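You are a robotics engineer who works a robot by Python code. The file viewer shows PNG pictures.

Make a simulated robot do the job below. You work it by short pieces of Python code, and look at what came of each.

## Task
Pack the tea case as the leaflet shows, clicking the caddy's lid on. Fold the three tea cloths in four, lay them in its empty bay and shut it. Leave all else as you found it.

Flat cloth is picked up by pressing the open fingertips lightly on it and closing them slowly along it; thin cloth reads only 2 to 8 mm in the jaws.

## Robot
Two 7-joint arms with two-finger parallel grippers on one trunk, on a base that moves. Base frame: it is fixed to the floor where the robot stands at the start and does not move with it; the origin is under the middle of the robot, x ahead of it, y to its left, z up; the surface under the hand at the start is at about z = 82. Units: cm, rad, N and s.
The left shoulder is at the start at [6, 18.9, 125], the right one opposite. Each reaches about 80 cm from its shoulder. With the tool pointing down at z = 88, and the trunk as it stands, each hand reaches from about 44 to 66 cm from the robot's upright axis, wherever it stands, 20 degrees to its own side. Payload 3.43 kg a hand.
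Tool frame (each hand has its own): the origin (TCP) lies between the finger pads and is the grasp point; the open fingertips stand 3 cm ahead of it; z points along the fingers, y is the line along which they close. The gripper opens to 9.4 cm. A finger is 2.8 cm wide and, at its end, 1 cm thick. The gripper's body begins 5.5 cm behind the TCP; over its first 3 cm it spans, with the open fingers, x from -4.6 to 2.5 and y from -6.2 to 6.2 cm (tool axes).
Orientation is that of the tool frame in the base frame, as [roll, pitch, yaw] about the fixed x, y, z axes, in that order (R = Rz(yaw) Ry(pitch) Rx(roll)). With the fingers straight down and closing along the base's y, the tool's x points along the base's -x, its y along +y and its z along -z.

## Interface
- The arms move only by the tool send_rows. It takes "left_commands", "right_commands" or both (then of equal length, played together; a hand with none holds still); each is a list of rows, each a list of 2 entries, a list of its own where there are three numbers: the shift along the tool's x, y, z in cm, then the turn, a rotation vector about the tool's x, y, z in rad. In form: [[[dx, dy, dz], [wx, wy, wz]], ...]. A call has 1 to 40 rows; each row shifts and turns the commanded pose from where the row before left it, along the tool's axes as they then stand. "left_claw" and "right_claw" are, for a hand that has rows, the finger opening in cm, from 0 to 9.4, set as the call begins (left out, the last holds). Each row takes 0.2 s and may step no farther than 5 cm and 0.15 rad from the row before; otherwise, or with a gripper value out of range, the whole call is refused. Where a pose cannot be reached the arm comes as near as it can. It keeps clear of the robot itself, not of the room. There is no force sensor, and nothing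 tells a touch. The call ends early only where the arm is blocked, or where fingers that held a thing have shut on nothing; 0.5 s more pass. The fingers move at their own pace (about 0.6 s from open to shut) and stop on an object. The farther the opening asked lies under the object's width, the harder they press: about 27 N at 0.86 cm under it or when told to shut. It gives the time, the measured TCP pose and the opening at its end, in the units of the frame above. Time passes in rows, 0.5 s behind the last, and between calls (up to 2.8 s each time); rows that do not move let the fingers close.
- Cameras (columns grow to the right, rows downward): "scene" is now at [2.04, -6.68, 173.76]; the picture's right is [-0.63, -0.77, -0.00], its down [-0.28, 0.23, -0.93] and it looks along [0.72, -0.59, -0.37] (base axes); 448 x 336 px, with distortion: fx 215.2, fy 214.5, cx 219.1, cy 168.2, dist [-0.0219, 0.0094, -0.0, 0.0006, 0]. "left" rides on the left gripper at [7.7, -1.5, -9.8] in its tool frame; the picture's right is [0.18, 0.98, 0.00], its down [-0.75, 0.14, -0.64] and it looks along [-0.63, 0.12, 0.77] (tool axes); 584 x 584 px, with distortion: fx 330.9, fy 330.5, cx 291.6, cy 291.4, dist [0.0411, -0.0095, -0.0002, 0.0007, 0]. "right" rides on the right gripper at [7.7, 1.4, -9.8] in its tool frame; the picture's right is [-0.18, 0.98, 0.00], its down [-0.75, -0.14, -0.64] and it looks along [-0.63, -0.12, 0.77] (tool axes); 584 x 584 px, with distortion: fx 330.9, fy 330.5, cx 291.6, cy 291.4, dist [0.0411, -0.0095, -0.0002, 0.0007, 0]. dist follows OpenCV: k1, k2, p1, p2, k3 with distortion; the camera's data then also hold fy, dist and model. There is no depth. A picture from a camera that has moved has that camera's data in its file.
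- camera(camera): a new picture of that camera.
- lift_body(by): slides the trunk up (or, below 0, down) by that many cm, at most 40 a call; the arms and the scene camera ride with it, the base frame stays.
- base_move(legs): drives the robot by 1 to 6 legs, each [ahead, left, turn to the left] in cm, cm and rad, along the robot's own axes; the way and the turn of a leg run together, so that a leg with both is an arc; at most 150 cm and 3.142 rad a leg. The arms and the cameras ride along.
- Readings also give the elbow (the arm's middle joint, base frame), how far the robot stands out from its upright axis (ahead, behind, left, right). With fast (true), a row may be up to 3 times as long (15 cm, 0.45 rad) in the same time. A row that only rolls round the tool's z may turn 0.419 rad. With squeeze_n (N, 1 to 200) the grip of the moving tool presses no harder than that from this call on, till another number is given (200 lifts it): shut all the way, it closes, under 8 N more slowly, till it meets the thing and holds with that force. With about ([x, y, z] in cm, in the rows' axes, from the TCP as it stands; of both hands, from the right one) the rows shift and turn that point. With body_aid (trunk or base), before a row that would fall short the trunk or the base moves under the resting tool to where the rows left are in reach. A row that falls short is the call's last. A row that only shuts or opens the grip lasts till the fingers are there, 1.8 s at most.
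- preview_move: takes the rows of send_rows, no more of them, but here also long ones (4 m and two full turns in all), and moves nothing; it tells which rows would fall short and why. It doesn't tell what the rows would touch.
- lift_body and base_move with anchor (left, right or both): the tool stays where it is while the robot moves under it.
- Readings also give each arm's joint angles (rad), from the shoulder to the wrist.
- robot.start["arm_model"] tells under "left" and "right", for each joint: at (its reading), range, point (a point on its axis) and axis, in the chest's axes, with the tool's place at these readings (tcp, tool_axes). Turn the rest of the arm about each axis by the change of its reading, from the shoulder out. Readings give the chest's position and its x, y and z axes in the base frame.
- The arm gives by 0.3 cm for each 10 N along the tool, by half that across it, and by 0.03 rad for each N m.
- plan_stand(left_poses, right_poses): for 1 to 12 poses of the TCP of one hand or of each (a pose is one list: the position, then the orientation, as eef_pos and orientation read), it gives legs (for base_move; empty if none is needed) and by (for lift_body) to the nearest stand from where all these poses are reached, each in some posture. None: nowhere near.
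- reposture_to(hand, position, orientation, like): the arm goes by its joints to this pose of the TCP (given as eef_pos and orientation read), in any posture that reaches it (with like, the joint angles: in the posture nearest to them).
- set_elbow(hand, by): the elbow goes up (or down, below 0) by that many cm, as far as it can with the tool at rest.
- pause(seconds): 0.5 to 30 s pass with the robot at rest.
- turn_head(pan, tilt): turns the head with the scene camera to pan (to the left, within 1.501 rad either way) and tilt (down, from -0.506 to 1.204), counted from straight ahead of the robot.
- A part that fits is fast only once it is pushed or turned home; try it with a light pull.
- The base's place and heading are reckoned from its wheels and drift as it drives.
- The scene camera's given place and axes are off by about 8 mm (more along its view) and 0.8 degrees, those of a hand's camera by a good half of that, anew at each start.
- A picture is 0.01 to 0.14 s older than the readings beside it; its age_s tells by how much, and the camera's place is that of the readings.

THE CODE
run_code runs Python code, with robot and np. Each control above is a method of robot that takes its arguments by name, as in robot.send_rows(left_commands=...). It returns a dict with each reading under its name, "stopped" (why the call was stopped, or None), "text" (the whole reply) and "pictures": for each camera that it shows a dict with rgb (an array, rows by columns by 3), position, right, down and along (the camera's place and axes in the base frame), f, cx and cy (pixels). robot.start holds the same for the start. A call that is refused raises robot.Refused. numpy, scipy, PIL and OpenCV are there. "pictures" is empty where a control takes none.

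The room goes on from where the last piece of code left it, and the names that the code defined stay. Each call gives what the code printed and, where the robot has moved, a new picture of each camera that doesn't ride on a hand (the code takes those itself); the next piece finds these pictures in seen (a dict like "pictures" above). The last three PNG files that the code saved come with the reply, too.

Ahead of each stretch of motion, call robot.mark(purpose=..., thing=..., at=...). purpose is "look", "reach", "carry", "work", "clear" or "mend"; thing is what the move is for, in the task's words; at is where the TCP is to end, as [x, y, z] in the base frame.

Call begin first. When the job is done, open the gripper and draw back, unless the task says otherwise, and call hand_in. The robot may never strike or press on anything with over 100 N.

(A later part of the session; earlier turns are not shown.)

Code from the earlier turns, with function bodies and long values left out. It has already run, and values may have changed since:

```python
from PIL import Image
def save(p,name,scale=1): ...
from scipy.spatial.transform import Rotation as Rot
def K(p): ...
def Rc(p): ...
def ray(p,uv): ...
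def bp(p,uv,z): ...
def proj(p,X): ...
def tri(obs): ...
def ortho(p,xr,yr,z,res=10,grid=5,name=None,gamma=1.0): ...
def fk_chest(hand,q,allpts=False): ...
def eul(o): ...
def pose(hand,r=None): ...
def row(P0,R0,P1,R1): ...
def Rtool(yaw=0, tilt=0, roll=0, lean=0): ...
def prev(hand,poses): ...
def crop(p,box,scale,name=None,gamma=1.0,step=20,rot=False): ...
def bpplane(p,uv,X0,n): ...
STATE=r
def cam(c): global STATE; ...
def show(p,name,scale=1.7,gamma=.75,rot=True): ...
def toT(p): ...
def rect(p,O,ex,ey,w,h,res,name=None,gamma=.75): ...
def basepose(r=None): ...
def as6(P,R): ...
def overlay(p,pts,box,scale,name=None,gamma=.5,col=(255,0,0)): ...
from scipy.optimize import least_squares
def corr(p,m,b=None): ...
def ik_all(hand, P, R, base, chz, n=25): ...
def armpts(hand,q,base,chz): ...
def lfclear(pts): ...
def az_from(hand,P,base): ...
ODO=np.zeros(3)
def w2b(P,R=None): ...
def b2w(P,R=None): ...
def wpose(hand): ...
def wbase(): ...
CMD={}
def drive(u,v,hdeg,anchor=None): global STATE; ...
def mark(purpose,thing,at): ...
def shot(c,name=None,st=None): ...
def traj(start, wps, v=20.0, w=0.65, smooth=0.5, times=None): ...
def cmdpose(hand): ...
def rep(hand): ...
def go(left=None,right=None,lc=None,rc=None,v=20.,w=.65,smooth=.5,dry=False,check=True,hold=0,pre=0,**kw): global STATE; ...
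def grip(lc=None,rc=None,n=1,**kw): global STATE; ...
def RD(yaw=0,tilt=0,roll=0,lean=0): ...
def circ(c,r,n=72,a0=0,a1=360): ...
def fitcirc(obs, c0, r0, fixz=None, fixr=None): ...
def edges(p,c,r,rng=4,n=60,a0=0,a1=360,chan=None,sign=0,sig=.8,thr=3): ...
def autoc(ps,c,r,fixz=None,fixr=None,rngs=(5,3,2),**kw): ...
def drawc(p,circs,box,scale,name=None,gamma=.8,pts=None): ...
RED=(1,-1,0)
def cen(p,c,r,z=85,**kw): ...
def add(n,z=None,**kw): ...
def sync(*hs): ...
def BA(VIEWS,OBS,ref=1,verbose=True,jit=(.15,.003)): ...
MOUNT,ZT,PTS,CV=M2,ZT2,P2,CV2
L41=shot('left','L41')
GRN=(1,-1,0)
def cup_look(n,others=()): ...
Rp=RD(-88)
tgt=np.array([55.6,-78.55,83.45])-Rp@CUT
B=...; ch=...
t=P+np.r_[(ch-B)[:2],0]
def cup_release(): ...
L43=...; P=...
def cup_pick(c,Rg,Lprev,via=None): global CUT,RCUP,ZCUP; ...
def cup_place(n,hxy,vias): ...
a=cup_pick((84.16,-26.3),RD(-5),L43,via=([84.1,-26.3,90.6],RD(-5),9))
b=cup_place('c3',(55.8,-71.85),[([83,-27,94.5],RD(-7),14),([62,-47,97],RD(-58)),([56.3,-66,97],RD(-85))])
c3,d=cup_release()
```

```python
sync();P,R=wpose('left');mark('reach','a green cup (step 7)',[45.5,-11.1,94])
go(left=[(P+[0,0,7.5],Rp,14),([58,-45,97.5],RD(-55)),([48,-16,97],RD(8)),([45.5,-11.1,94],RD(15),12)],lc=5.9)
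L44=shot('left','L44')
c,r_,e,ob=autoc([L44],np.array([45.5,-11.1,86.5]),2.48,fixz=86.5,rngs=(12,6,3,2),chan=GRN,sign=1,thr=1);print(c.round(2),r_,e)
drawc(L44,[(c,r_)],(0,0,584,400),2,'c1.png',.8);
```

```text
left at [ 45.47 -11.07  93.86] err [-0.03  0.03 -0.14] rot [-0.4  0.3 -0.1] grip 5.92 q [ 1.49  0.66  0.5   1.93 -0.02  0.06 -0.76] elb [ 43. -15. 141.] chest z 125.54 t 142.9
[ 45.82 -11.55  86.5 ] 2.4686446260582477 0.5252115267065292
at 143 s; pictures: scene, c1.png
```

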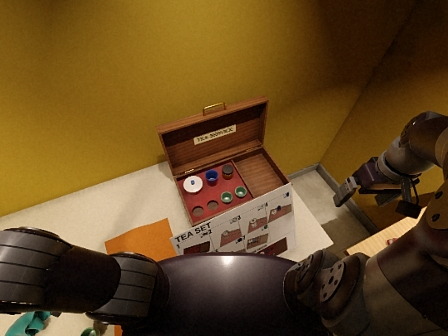

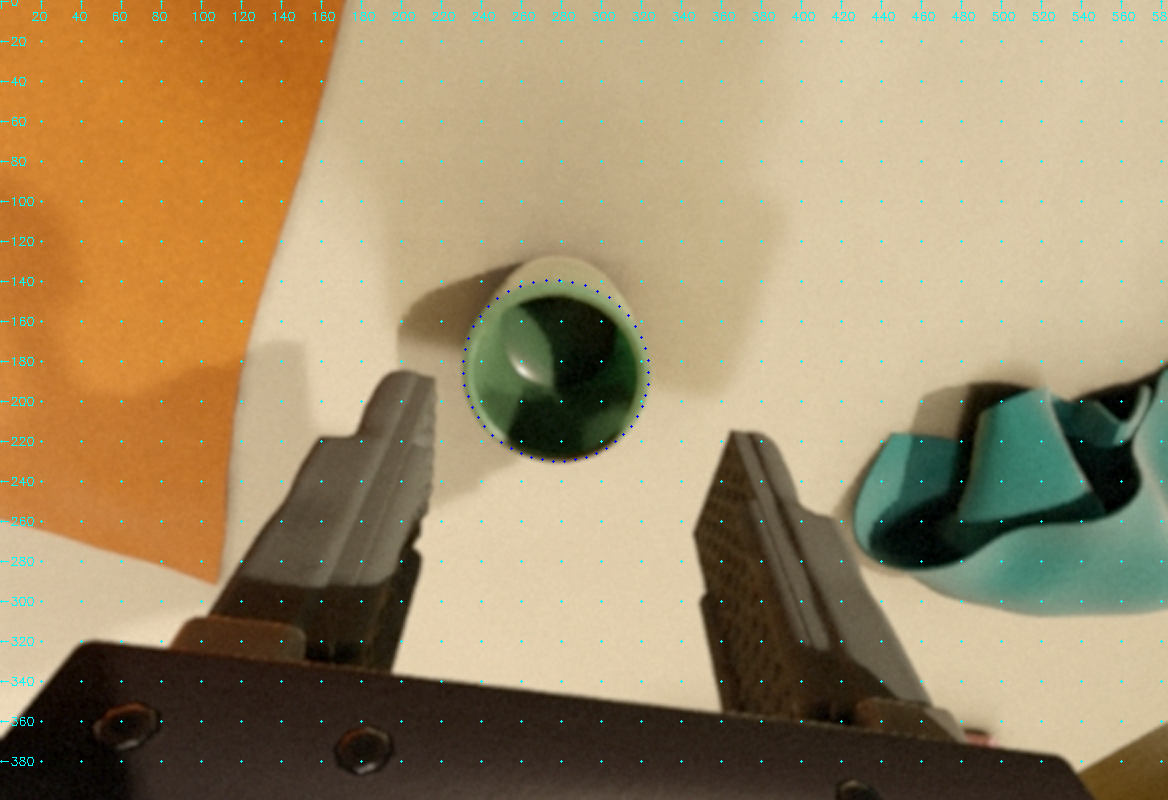

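```python
a=cup_pick((45.82,-11.55),RD(15),L44,via=([45.82,-11.55,91],RD(15),9))
b=cup_place('c2',(56.05,-65.15),[([46.5,-12.5,94],RD(12),14),([57,-38,97],RD(-45)),([56.5,-60,97],RD(-83))])
c3,d=cup_release()
Image.fromarray(np.hstack([a,b,d])).resize((1500,479)).save('c1.png')
```

```text
left at [ 45.82 -11.61  87.45] err [-0.   -0.06 -0.05] rot [ 0.1 -0.1  0.2] grip 7.22 q [ 1.47  0.84  0.56  1.79  0.   -0.06 -0.76] elb [ 45. -13. 135.] chest z 125.54 t 144.6
left at [ 45.79 -11.57  87.5 ] err [-0.03 -0.02  0.  ] rot [ 0.3 -0.2  0.2] grip 4.69 q [ 1.47  0.84  0.56  1.79  0.01 -0.06 -0.77] elb [ 45. -13. 135.] chest z 125.53 t 146.0
held [ 45.92 -11.45  86.46] 0.54 [ 0.12  0.12 -1.04]
left at [ 56.03 -65.02  93.04] err [0.05 0.01 0.04] rot [ 0.2  0.1 -0. ] grip 4.69 q [-0.37  0.75  0.51  1.6  -0.    0.28 -0.72] elb [ 49. -57. 139.] chest z 125.35 t 151.5
c2 [ 55.95 -65.18  85.45] 0.18 map [ 55.92 -65.2   85.42] cup [ 56.09 -65.13  87.74]
left at [ 55.89 -65.03  88.76] err [-0.    0.03  0.04] rot [-0.3 -0.  -0. ] grip 4.69 q [-0.37  0.87  0.53  1.52  0.02  0.22 -0.74] elb [ 49. -58. 135.] chest z 125.35 t 153.2
left at [ 55.88 -65.07  88.72] err [-0.02 -0.01  0.  ] rot [-0.2 -0.  -0. ] grip 5.87 q [-0.37  0.87  0.53  1.52  0.02  0.22 -0.73] elb [ 49. -58. 135.] chest z 125.35 t 153.7
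placed rim [ 55.97 -65.09  87.73] 0.51
at 154 s; pictures: scene, c1.png
```

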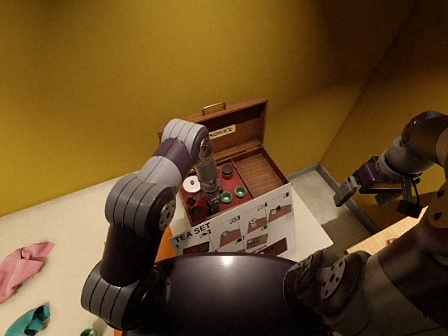

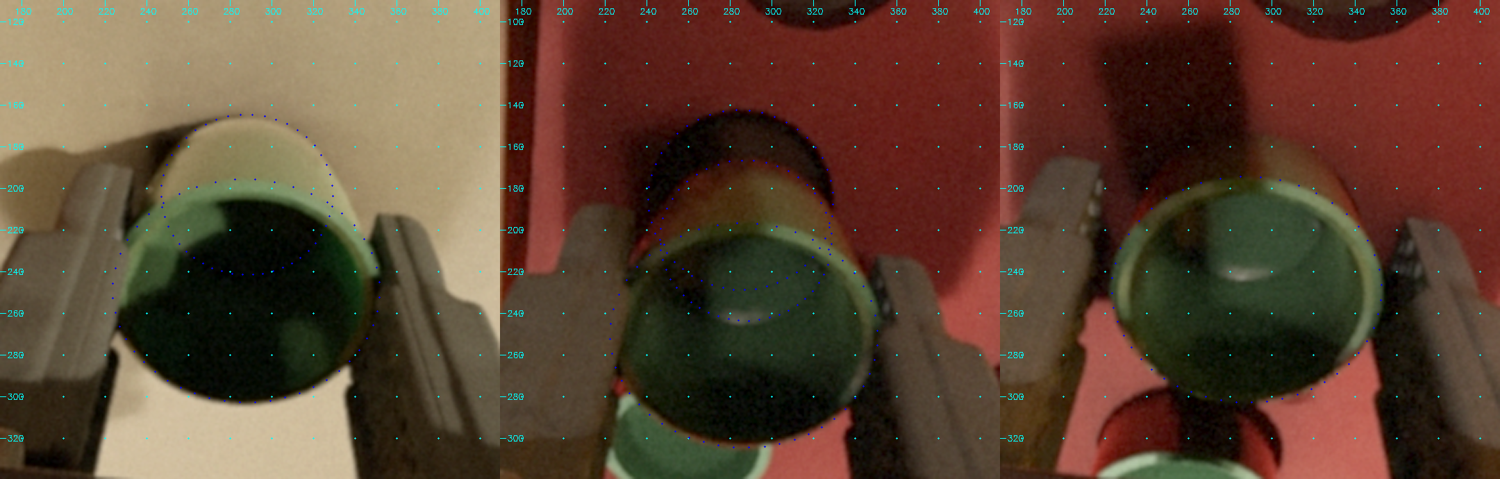

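```python
sync();P,R=wpose('left');mark('reach','a green cup (step 7)',[31.9,-11.9,94])
go(left=[(P+[0,0,7.5],Rp,14),([58,-43,97.5],RD(-52)),([48,-17,97],RD(5)),([34,-12,96.5],RD(36)),([31.9,-11.9,94],RD(40),12)],lc=5.9)
L45=shot('left','L45')
c,r_,e,ob=autoc([L45],np.array([31.9,-11.9,86.5]),2.48,fixz=86.5,rngs=(12,6,3,2),chan=GRN,sign=1,thr=1);print(c.round(2),r_,e)
drawc(L45,[(c,r_)],(0,0,584,400),2,'c1.png',.8);
```

```text
left at [ 31.83 -11.95  94.04] err [-0.07 -0.05  0.04] rot [ 0.1 -0.  -0.1] grip 5.87 q [ 1.95  0.25  1.04  1.79  0.01  0.06 -0.82] elb [ 31. -17. 141.] chest z 124.96 t 159.5
[ 31.87 -12.04  86.5 ] 2.4750181695313342 0.28864195098590495
at 160 s; pictures: scene, c1.png
```

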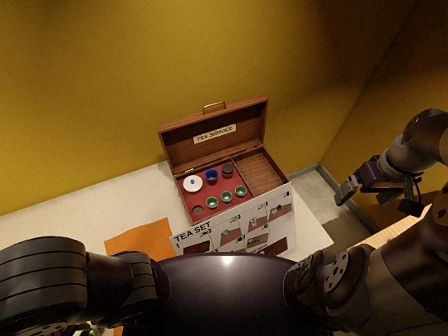

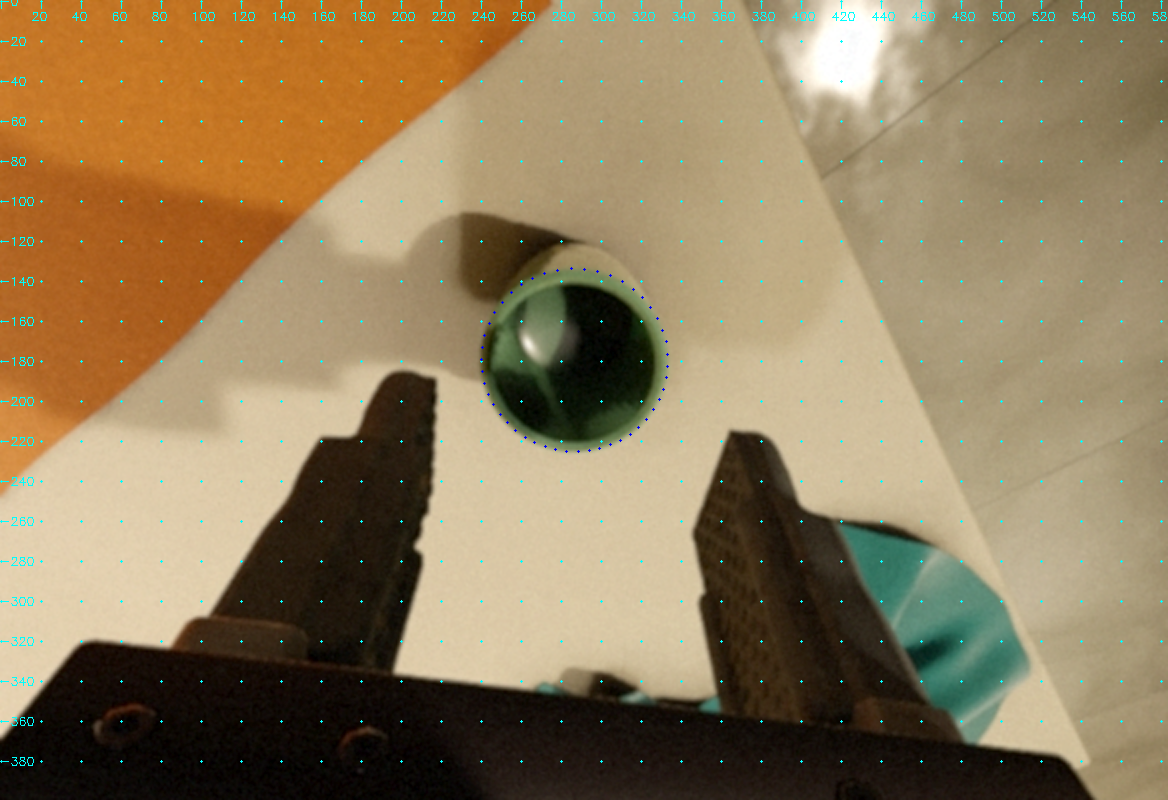

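```python
a=cup_pick((31.87,-12.04),RD(40),L45)
b=cup_place('c1',(56.2,-58.45),[([32.5,-12,94],RD(38),14),([48,-17,97],RD(3)),([58,-40,97],RD(-52)),([56.6,-54,97],RD(-83))])
c3,d=cup_release()
Image.fromarray(np.hstack([a,b,d])).resize((1500,479)).save('c1.png')
```

```text
left at [ 31.92 -11.99  87.47] err [ 0.05  0.05 -0.03] rot [-0.1 -0.1  0.4] grip 7.17 q [ 1.95  0.31  1.36  1.41  0.01  0.06 -0.81] elb [ 32. -17. 135.] chest z 124.7 t 161.2
left at [ 31.91 -12.04  87.49] err [ 0.04  0.   -0.01] rot [-0.3 -0.1  0.3] grip 4.75 q [ 1.95  0.31  1.36  1.41  0.03  0.07 -0.83] elb [ 32. -17. 135.] chest z 124.71 t 162.7
held [ 31.88 -11.98  86.41] 0.43 [-0.03  0.05 -1.08]
left at [ 56.   -58.53  92.82] err [-0.12 -0.1  -0.18] rot [0.1 0.  0.2] grip 4.75 q [-0.24  0.33  1.14  1.34 -0.    0.33 -0.85] elb [ 47. -51. 138.] chest z 124.7 t 168.5
c1 [ 56.15 -58.51  85.45] 0.24 map [ 56.15 -58.54  85.41] cup [ 56.07 -58.54  87.53]
left at [ 56.13 -58.51  88.72] err [ 0.06 -0.01  0.01] rot [ 0.1  0.1 -0.3] grip 4.75 q [-0.24  0.48  1.15  1.24 -0.    0.27 -0.86] elb [ 48. -52. 134.] chest z 124.7 t 170.2
left at [ 56.11 -58.49  88.67] err [ 0.04  0.   -0.04] rot [ 0.2  0.1 -0.3] grip 5.85 q [-0.24  0.48  1.15  1.24 -0.    0.27 -0.86] elb [ 48. -52. 134.] chest z 124.7 t 170.9
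placed rim [ 56.22 -58.43  87.69] 0.47
at 171 s; pictures: scene, c1.png
```

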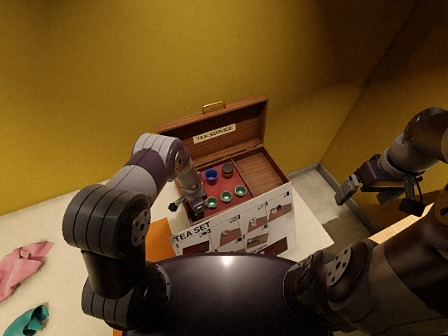

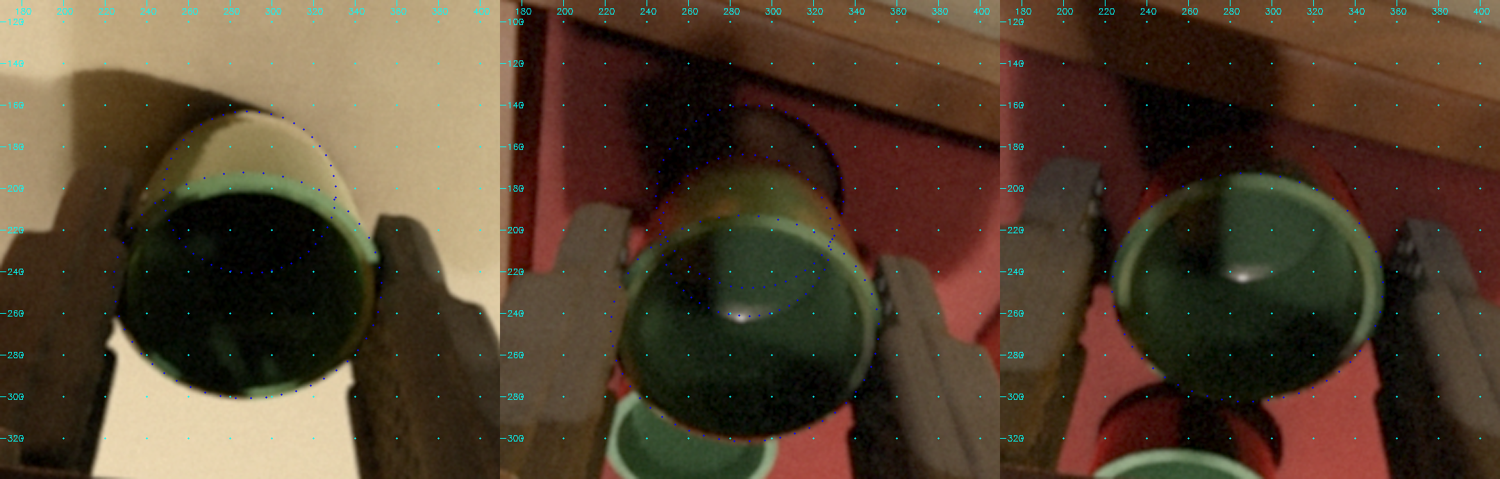

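```python
def emul(paths,base,dz):
    # preview as if the robot stood at base (T frame) with the trunk dz higher; starts from the present joint posture
    b0=wbase();Ra=Rot.from_euler('z',b0[2]-np.radians(base[2])).as_matrix();a={}
    for h,wps in paths.items():
        P,R=wpose(h);rows=[]
        for P1,R1 in wps:
            Q=Ra@(np.array(P1,float)-[base[0],base[1],dz])+[b0[0],b0[1],0];R2_=Ra@R1
            rows.append(row(P,R,Q,R2_));P,R=Q,R2_
        a[h+'_commands']=rows
    try: return robot.preview_move(**a)['text'][:900]
    except Exception as e: return 'REF '+str(e)
F1=(5,-24,-30)
print(emul({'left':[([56,-33,103],RD(-40)),([58,-32.6,101],RD(-10)),([58.5,-32.6,95],RD(-3)),([58.5,-32.6,85],RD(-3)),([58.5,-32.6,100],RD(-3)),([66,-31,99],RD(-3)),([66,-17,86],RD(-3))],
 'right':[([26,-48,126],RD(-15)),([32,-34,110],RD(-5)),([29.5,-30.8,95],RD(-3)),([29.5,-30.8,85],RD(-3)),([29.5,-30.8,100],RD(-3)),([37,-29,99],RD(-3)),([37,-15,86],RD(-3))]},F1,10))
```

```text
right hand would fall short: row 7 (row 7: the arm would meet the robot's body; short by 1.2 cm and 0.0 rad; the last pose is in reach with the trunk moved by -5.0 cm; with body_aid the robot looks for a place from which the rows are in reach)
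at 171 s; pictures: scene
```

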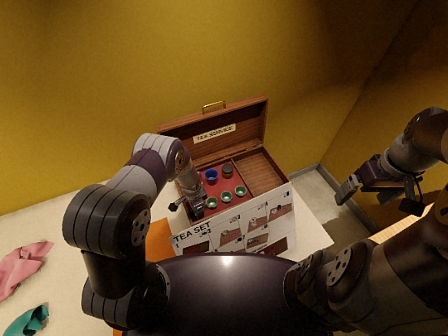

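```python
for F1,dz in (((5,-20,-25),10),((4,-20,-25),7),((6,-18,-28),10)):
  print(F1,dz,emul({'left':[([56,-33,103],RD(-40)),([58,-32.6,101],RD(-10)),([58.5,-32.6,95],RD(-3)),([58.5,-32.6,85],RD(-3)),([58.5,-32.6,100],RD(-3)),([65,-30,98],RD(-3)),([66,-16,86],RD(-3))],
 'right':[([26,-44,126],RD(-15)),([32,-33,110],RD(-5)),([29.5,-30.8,95],RD(-3)),([29.5,-30.8,85],RD(-3)),([29.5,-30.8,100],RD(-3)),([36,-30,98],RD(-3)),([37,-17,86],RD(-3))]},F1,dz))
```

```text
(5, -20, -25) 10 every row is in reach
(4, -20, -25) 7 every row is in reach
(6, -18, -28) 10 every row is in reach
at 171 s; pictures: scene
```

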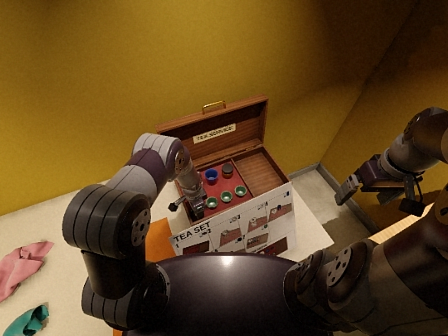

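```python
mark('clear','a green cup (step 7)',[56.1,-58.5,98.7])
STATE=robot.lift_body(by=10);CMD.clear();rep('left')
L46=shot('left','L46')
mark('reach','the orange tea cloth',[44.6,-27,98.7])
drive(5,-20,-25.4);STN=3
rep('left');rep('right')
L47=shot('left','L47');R3=shot('right','R3');S9=shot('scene','S9')
show(L46,'l.png',1.6);crop(R3,(0,0,584,400),2.2,'r.png',.8);crop(S9,(0,60,448,336),3.2,'s.png',.8,step=20);
```

```text
left at [ 56.13 -58.52  98.62] grip 5.85 q [-0.24  0.47  1.16  1.24 -0.    0.27 -0.86] elb [ 48. -52. 144.] chest z 134.59 t 172.7
drive [-24.   23.5] 0.001 stopped None took 2.4 base [  5.41 -20.16] -25.87
left at [ 44.76 -27.21  98.65] grip 5.85 q [-0.24  0.47  1.16  1.24 -0.    0.27 -0.86] elb [ 36. -20. 144.] chest z 134.59 t 175.1
right at [ 13.84 -61.11 133.7 ] grip 9.39 q [ 0.63 -0.09 -0.09  2.34  0.    0.97 -0.62] elb [  2. -39. 167.] chest z 134.59 t 175.1
at 175 s; pictures: scene, l.png, r.png, s.png
```

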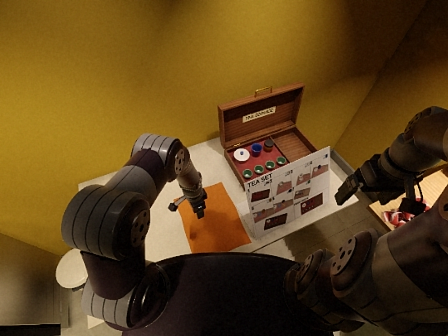

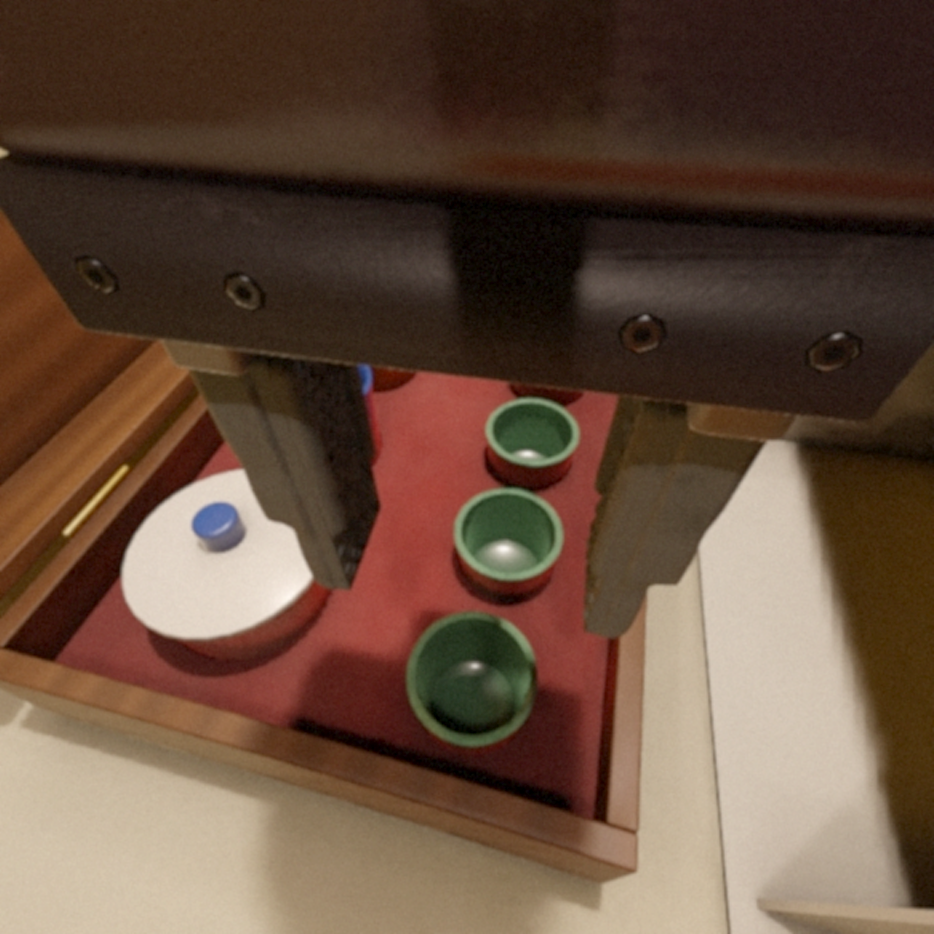

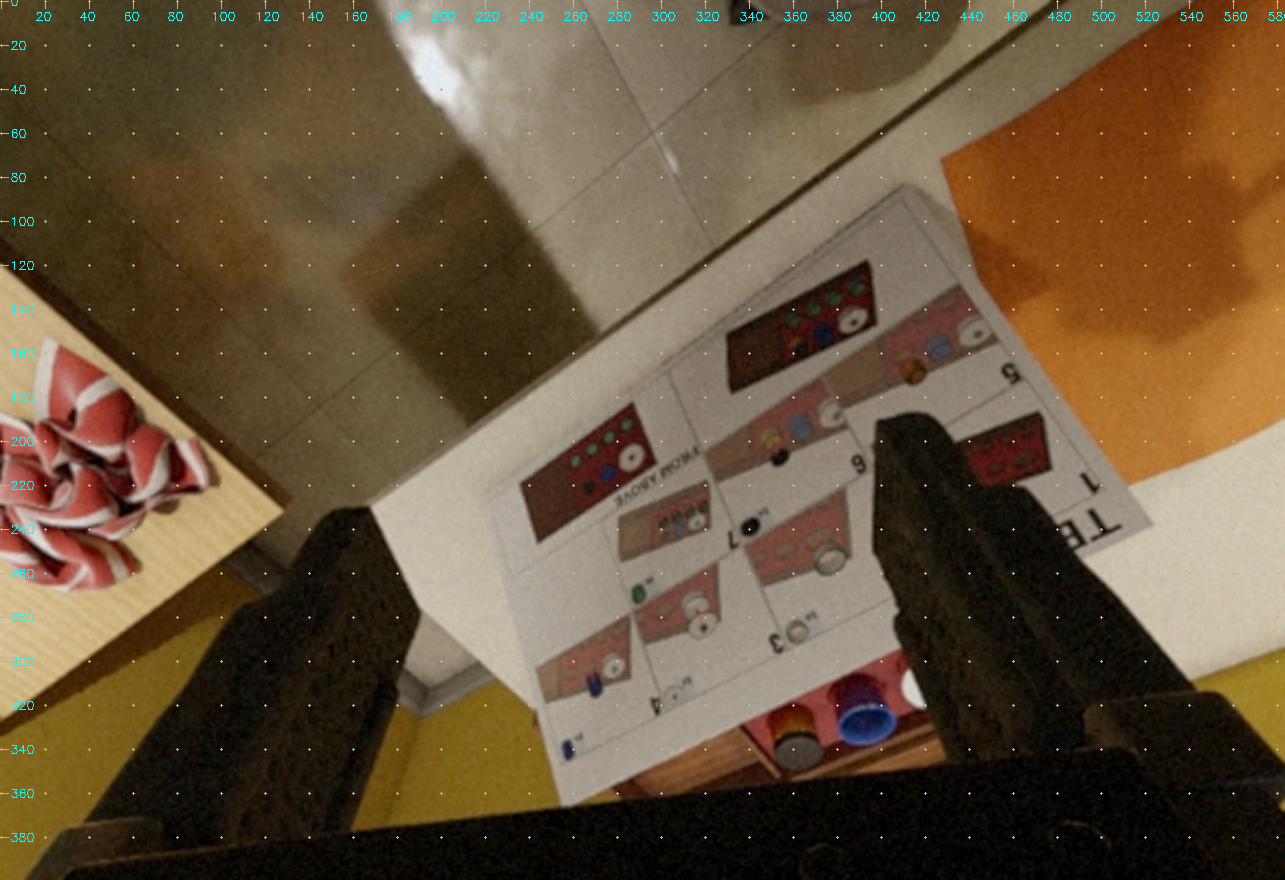

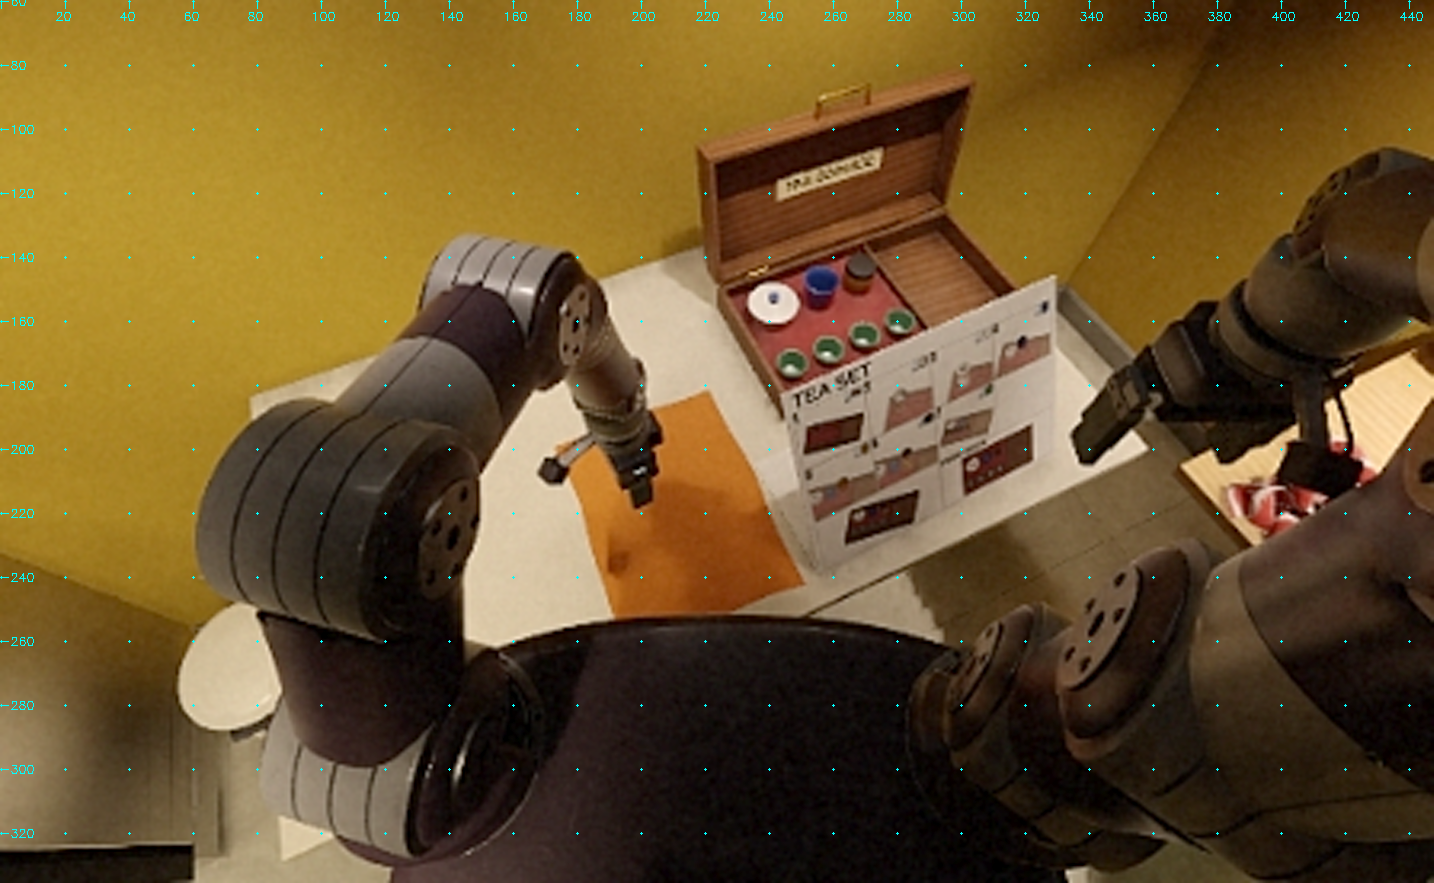

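```python
PTS.update(blid=np.array([67.3,-61.15,88.95]),blue=np.array([67.15,-70.1,90.45]),cadtop=np.array([66.92,-77.87,91.05]),
  k1=np.array([56.2,-58.45,87.7]),k2=np.array([55.97,-65.12,87.7]),k3=np.array([55.8,-71.82,87.7]),k4=np.array([55.62,-78.55,87.7]))
def localize(obs):
    global ODO
    def res(b):
        out=[]
        for p,d in obs:
            q=corr(p['raw'],MOUNT[p['cam']],b)
            for n,uv in d.items(): out+=list(proj(q,PTS[n])[0]-np.array(uv))
        return np.array(out)
    s=least_squares(res,ODO,loss='soft_l1');ODO=s.x;CMD.clear()
    print('ODO',ODO[:2].round(2),np.degrees(ODO[2]).round(2),'rms',np.sqrt(np.mean(res(ODO)**2)).round(2),'base',wbase().round(2))
def recor(p):
    q=corr(p['raw'],MOUNT[p['cam']],ODO);return q
localize([(S9,{'oFR':(221,181.6),'oNR':(251,242),'lfTL':(243.8,182),'lfTR':(329.5,145.5),'tabNR':(358.5,200),'blid':(241.3,154.3),'k1':(247,172.2),'k4':(280.7,159.3),'cadtop':(268.5,142.3)}),
          (R3,{'oNR':(426.7,72),'lfTL':(523.5,237.5),'lfTR':(255.5,366.5),'p8a':(393.5,117.5),'p8b':(397.5,146.5),'lfBL':(410,83)})])
S9=recor(S9);R3=recor(R3);L47=recor(L47)
a=ortho(S9,(20,70),(-55,-10),82.35,res=14);b=ortho(L47,(20,70),(-55,-10),82.35,res=14);Image.fromarray(np.hstack([a,b])).save('c1.png')
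```

```text
ODO [0.3  0.24] -0.08 rms 0.56 base [  5.75 -19.85  -0.45]
at 175 s; pictures: c1.png
```

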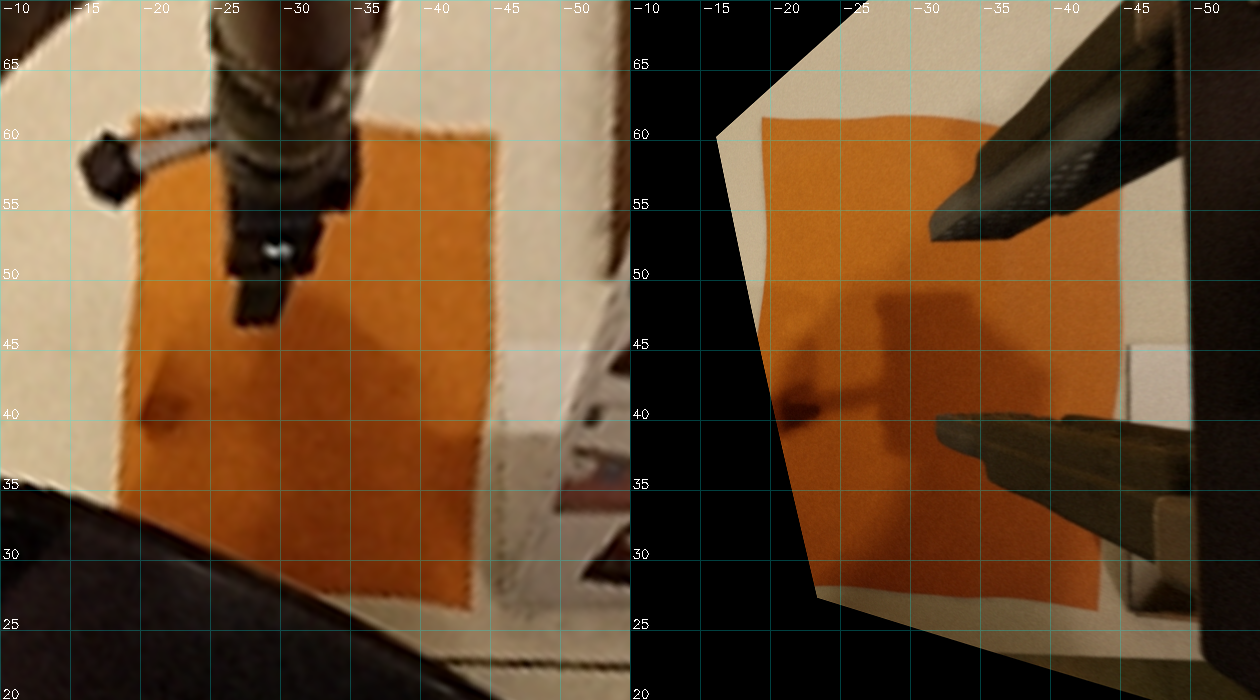

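```python
sync();Rf=RD(-3.3)
mark('reach','the orange tea cloth',[59,-32.35,93])
go(left=[([53,-30,99],RD(-58)),([58,-32,97],RD(-25)),([59,-32.35,93],Rf,14)],
   right=[([26,-44,126],RD(-17)),([32,-33,110],RD(-6)),([30.2,-30.75,93],Rf,16)],lc=4.5,rc=4.5)
L48=shot('left','L48');R4=shot('right','R4')
a=ortho(L48,(45,70),(-52,-12),82.35,res=18);b=ortho(R4,(20,65),(-52,-12),82.35,res=18);Image.fromarray(np.vstack([a,b])).save('c1.png')
```

```text
left at [ 58.99 -32.15  93.02] err [-0.01  0.2   0.02] rot [-0.2  0.3  0.1] grip 4.51 q [-0.14  1.15  0.68  0.68  0.01  0.63  0.53] elb [ 43. -22. 133.] chest z 134.37 t 180.2
right at [ 30.07 -30.53  93.12] err [-0.13  0.22  0.12] rot [-0.2 -0.2  0. ] grip 4.49 q [-0.78  0.93  0.6   1.74  0.04 -0.14  0.35] elb [ 30. -30. 141.] chest z 134.37 t 180.2
at 180 s; pictures: scene, c1.png
```

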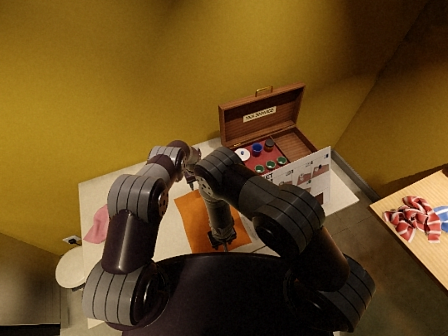

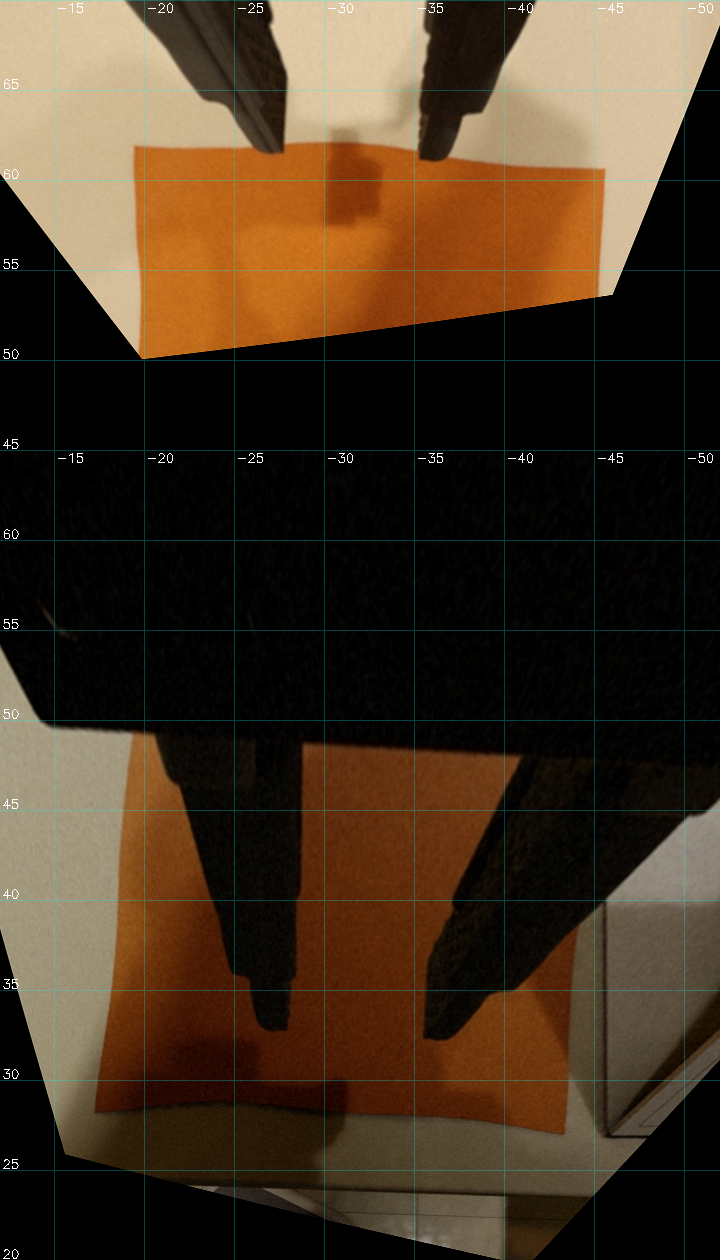

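```python
sync();Rf=RD(-3.8)
pl=np.array([59.3,-32.5,85.0]);pr=np.array([30.9,-30.5,85.0])
mark('reach','the orange tea cloth',pl)
go(left=[(pl+[0,0,1.5],Rf,9),(pl,Rf,3)],right=[(pr+[0,0,1.5],Rf,9),(pr,Rf,3)],lc=4.5,rc=4.5)
L49=shot('left');R5=shot('right')
a=crop(L49,(130,60,450,340),2.3,None,.7);b=crop(R5,(130,60,450,340),2.3,None,.6);Image.fromarray(np.hstack([a,b])).save('c1.png')
```

```text
left at [ 59.27 -32.58  85.26] err [-0.03 -0.08  0.26] rot [ 0.1 -0.4  0.1] grip 4.51 q [-0.14  1.54  0.47  0.46 -0.01  0.66  0.54] elb [ 43. -22. 125.] chest z 134.39 t 182.3
right at [ 30.88 -30.48  85.2 ] err [-0.02  0.02  0.2 ] rot [-0.1 -0.1  0. ] grip 4.49 q [-0.76  1.22  0.58  1.48  0.02 -0.13  0.36] elb [ 31. -30. 133.] chest z 134.39 t 182.3
at 182 s; pictures: scene, c1.png
```

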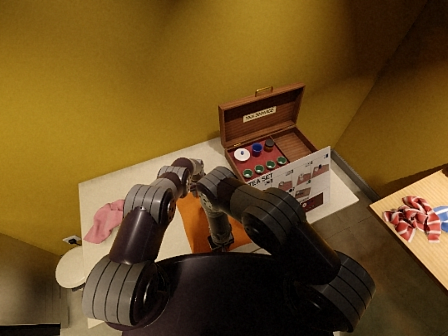

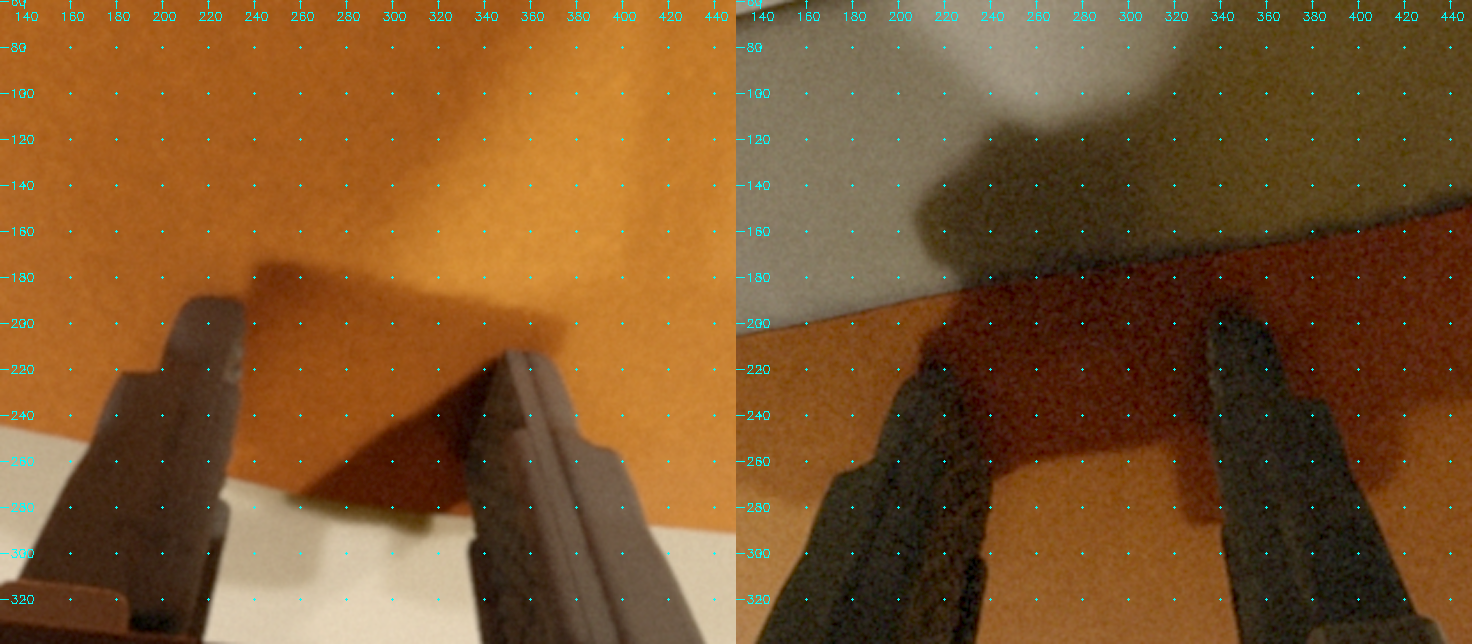

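```python
mark('work','the orange tea cloth: pinch',pl)
grip(lc=0,rc=0,squeeze_n=7.5)
L50=shot('left');R6=shot('right')
a=crop(L50,(130,60,450,340),2.3,None,.7);b=crop(R6,(130,60,450,340),2.3,None,.6);Image.fromarray(np.hstack([a,b])).save('c1.png')
a=ortho(L50,(50,70),(-52,-12),82.35,res=18);b=ortho(R6,(20,45),(-52,-12),82.35,res=18,gamma=.7);Image.fromarray(np.vstack([a,b])).save('c2.png')
```

```text
left at [ 59.31 -32.6   85.26] err [ 0.01 -0.1   0.26] rot [ 0.1 -0.4 -0.2] grip 0.24 q [-0.14  1.54  0.47  0.46 -0.01  0.66  0.53] elb [ 43. -22. 125.] chest z 134.37 t 185.5
right at [ 30.97 -30.53  85.2 ] err [ 0.07 -0.03  0.2 ] rot [0.2 0.3 0.2] grip 0.22 q [-0.76  1.22  0.58  1.47 -0.03 -0.13  0.4 ] elb [ 31. -31. 133.] chest z 134.37 t 185.5
at 186 s; pictures: scene, c1.png, c2.png
```

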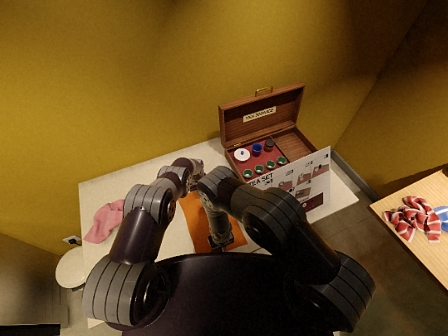

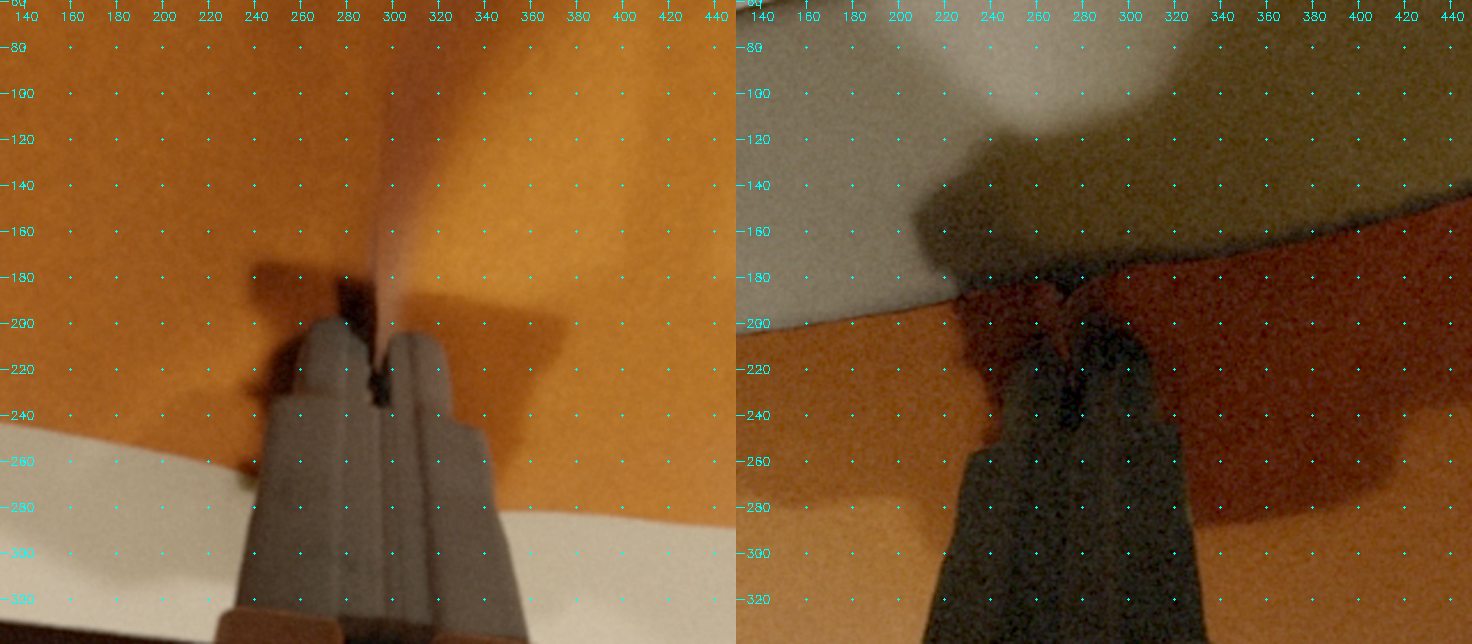

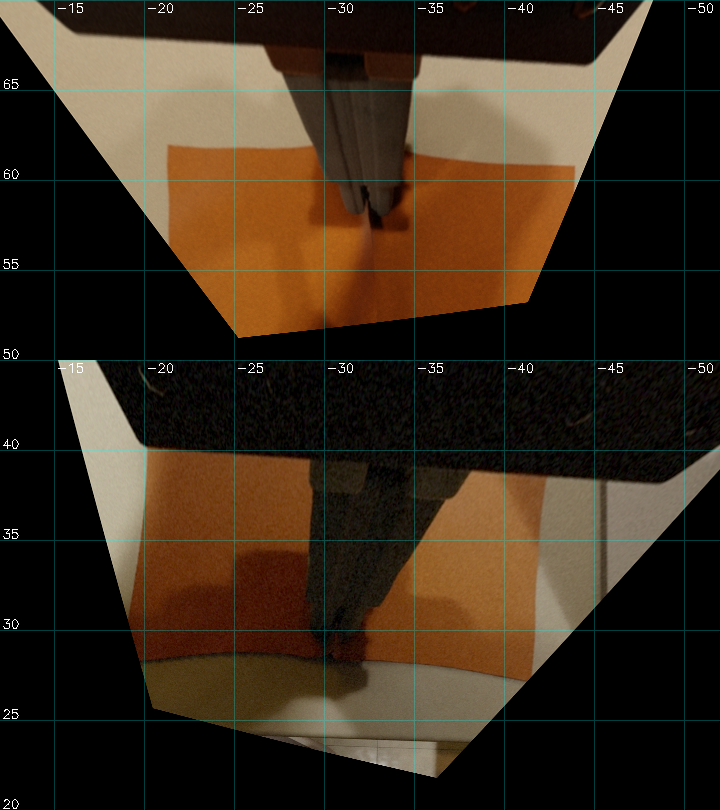

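```python
mark('work','the orange tea cloth: first fold',pl+[6,0,13.5])
d1=np.array([0,0,10.]);d2=np.array([6,0,13.8])
go(left=[(pl+d1,Rf,11),(pl+d2+[.15,0,0],Rf,11)],right=[(pr+d1,Rf,11),(pr+d2-[.15,0,0],Rf,11)],lc=0,rc=0,squeeze_n=20)
L51=shot('left');R7=shot('right');S10=shot('scene')
a=crop(L51,(92,0,492,350),1.9,None,.7);b=crop(R7,(92,0,492,350),1.9,None,.6);Image.fromarray(np.hstack([a,b])).save('c1.png')
crop(S10,(130,130,290,260),7,'s.png',.8);
```

```text
left at [ 65.37 -32.58  98.84] err [-0.08 -0.08  0.04] rot [ 0.1 -0.3 -0.2] grip 0.24 q [-0.08  1.23  0.46  0.58 -0.    0.86  0.47] elb [ 45. -21. 134.] chest z 134.38 t 188.4
right at [ 36.83 -30.5   98.8 ] err [0.08 0.   0.  ] rot [0.1 0.3 0.2] grip 0.24 q [-0.71  0.84  0.46  1.7   0.02  0.13  0.3 ] elb [ 30. -32. 146.] chest z 134.38 t 188.4
at 189 s; pictures: scene, c1.png, s.png
```

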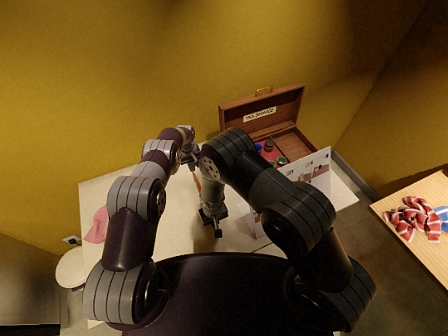

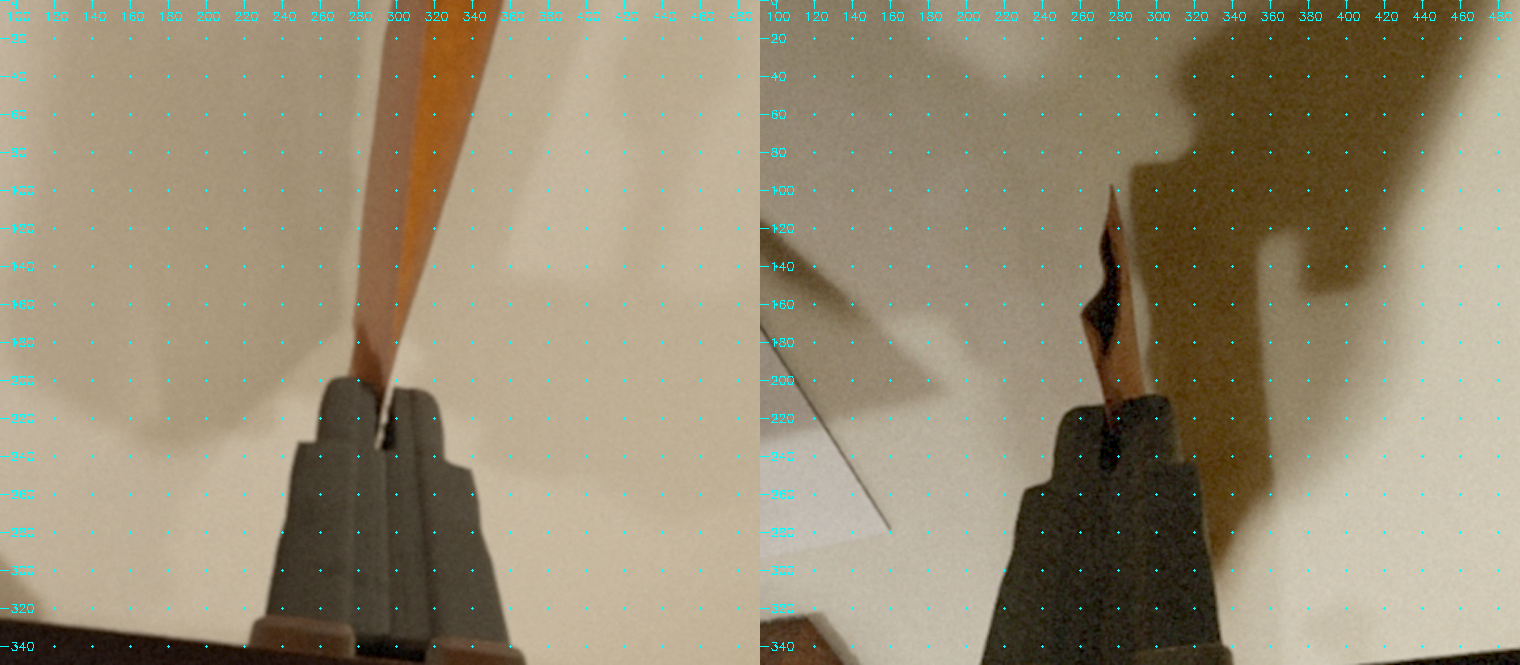

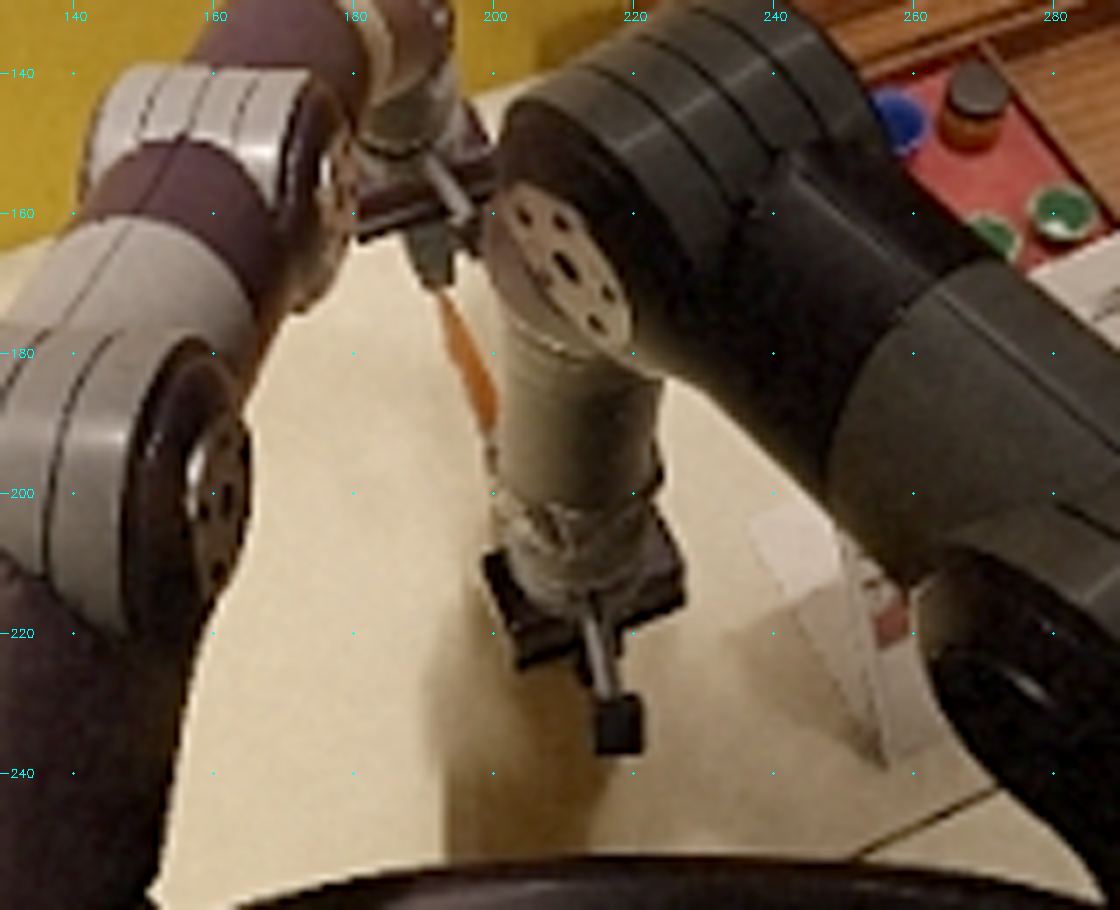

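```python
ql,qr=cmdpose('left')[0],cmdpose('right')[0]
lat=np.array([.066,.998,0])
def both(ds): return [(ql+lat*a+[0,0,z-ql[2]],Rf,vv) for a,z,vv in ds],[(qr+lat*a+[0,0,z-qr[2]],Rf,vv) for a,z,vv in ds]
l,r_=both([(3,96,8),(11,88.2,8),(14.5,86.1,7)])
mark('work','the orange tea cloth: first fold',l[-1][0])
go(left=l,right=r_)
L52=shot('left');R8=shot('right')
a=crop(L52,(0,0,484,350),1.55,None,.7);b=crop(R8,(0,0,484,350),1.55,None,.6);Image.fromarray(np.hstack([a,b])).save('c1.png')
```

```text
left at [ 66.47 -17.99  86.13] err [0.07 0.04 0.03] rot [-0.1 -0.3 -0.2] grip 0.24 q [ 0.19  1.52  0.46  0.5  -0.    0.66  0.19] elb [ 47. -13. 126.] chest z 134.37 t 192.7
right at [ 37.77 -15.97  86.1 ] err [0.06 0.06 0.  ] rot [-0.1  0.   0.2] grip 0.24 q [-1.04  1.4   0.31  1.14 -0.01  0.29  0.66] elb [ 28. -22. 132.] chest z 134.37 t 192.7
at 193 s; pictures: scene, c1.png
```

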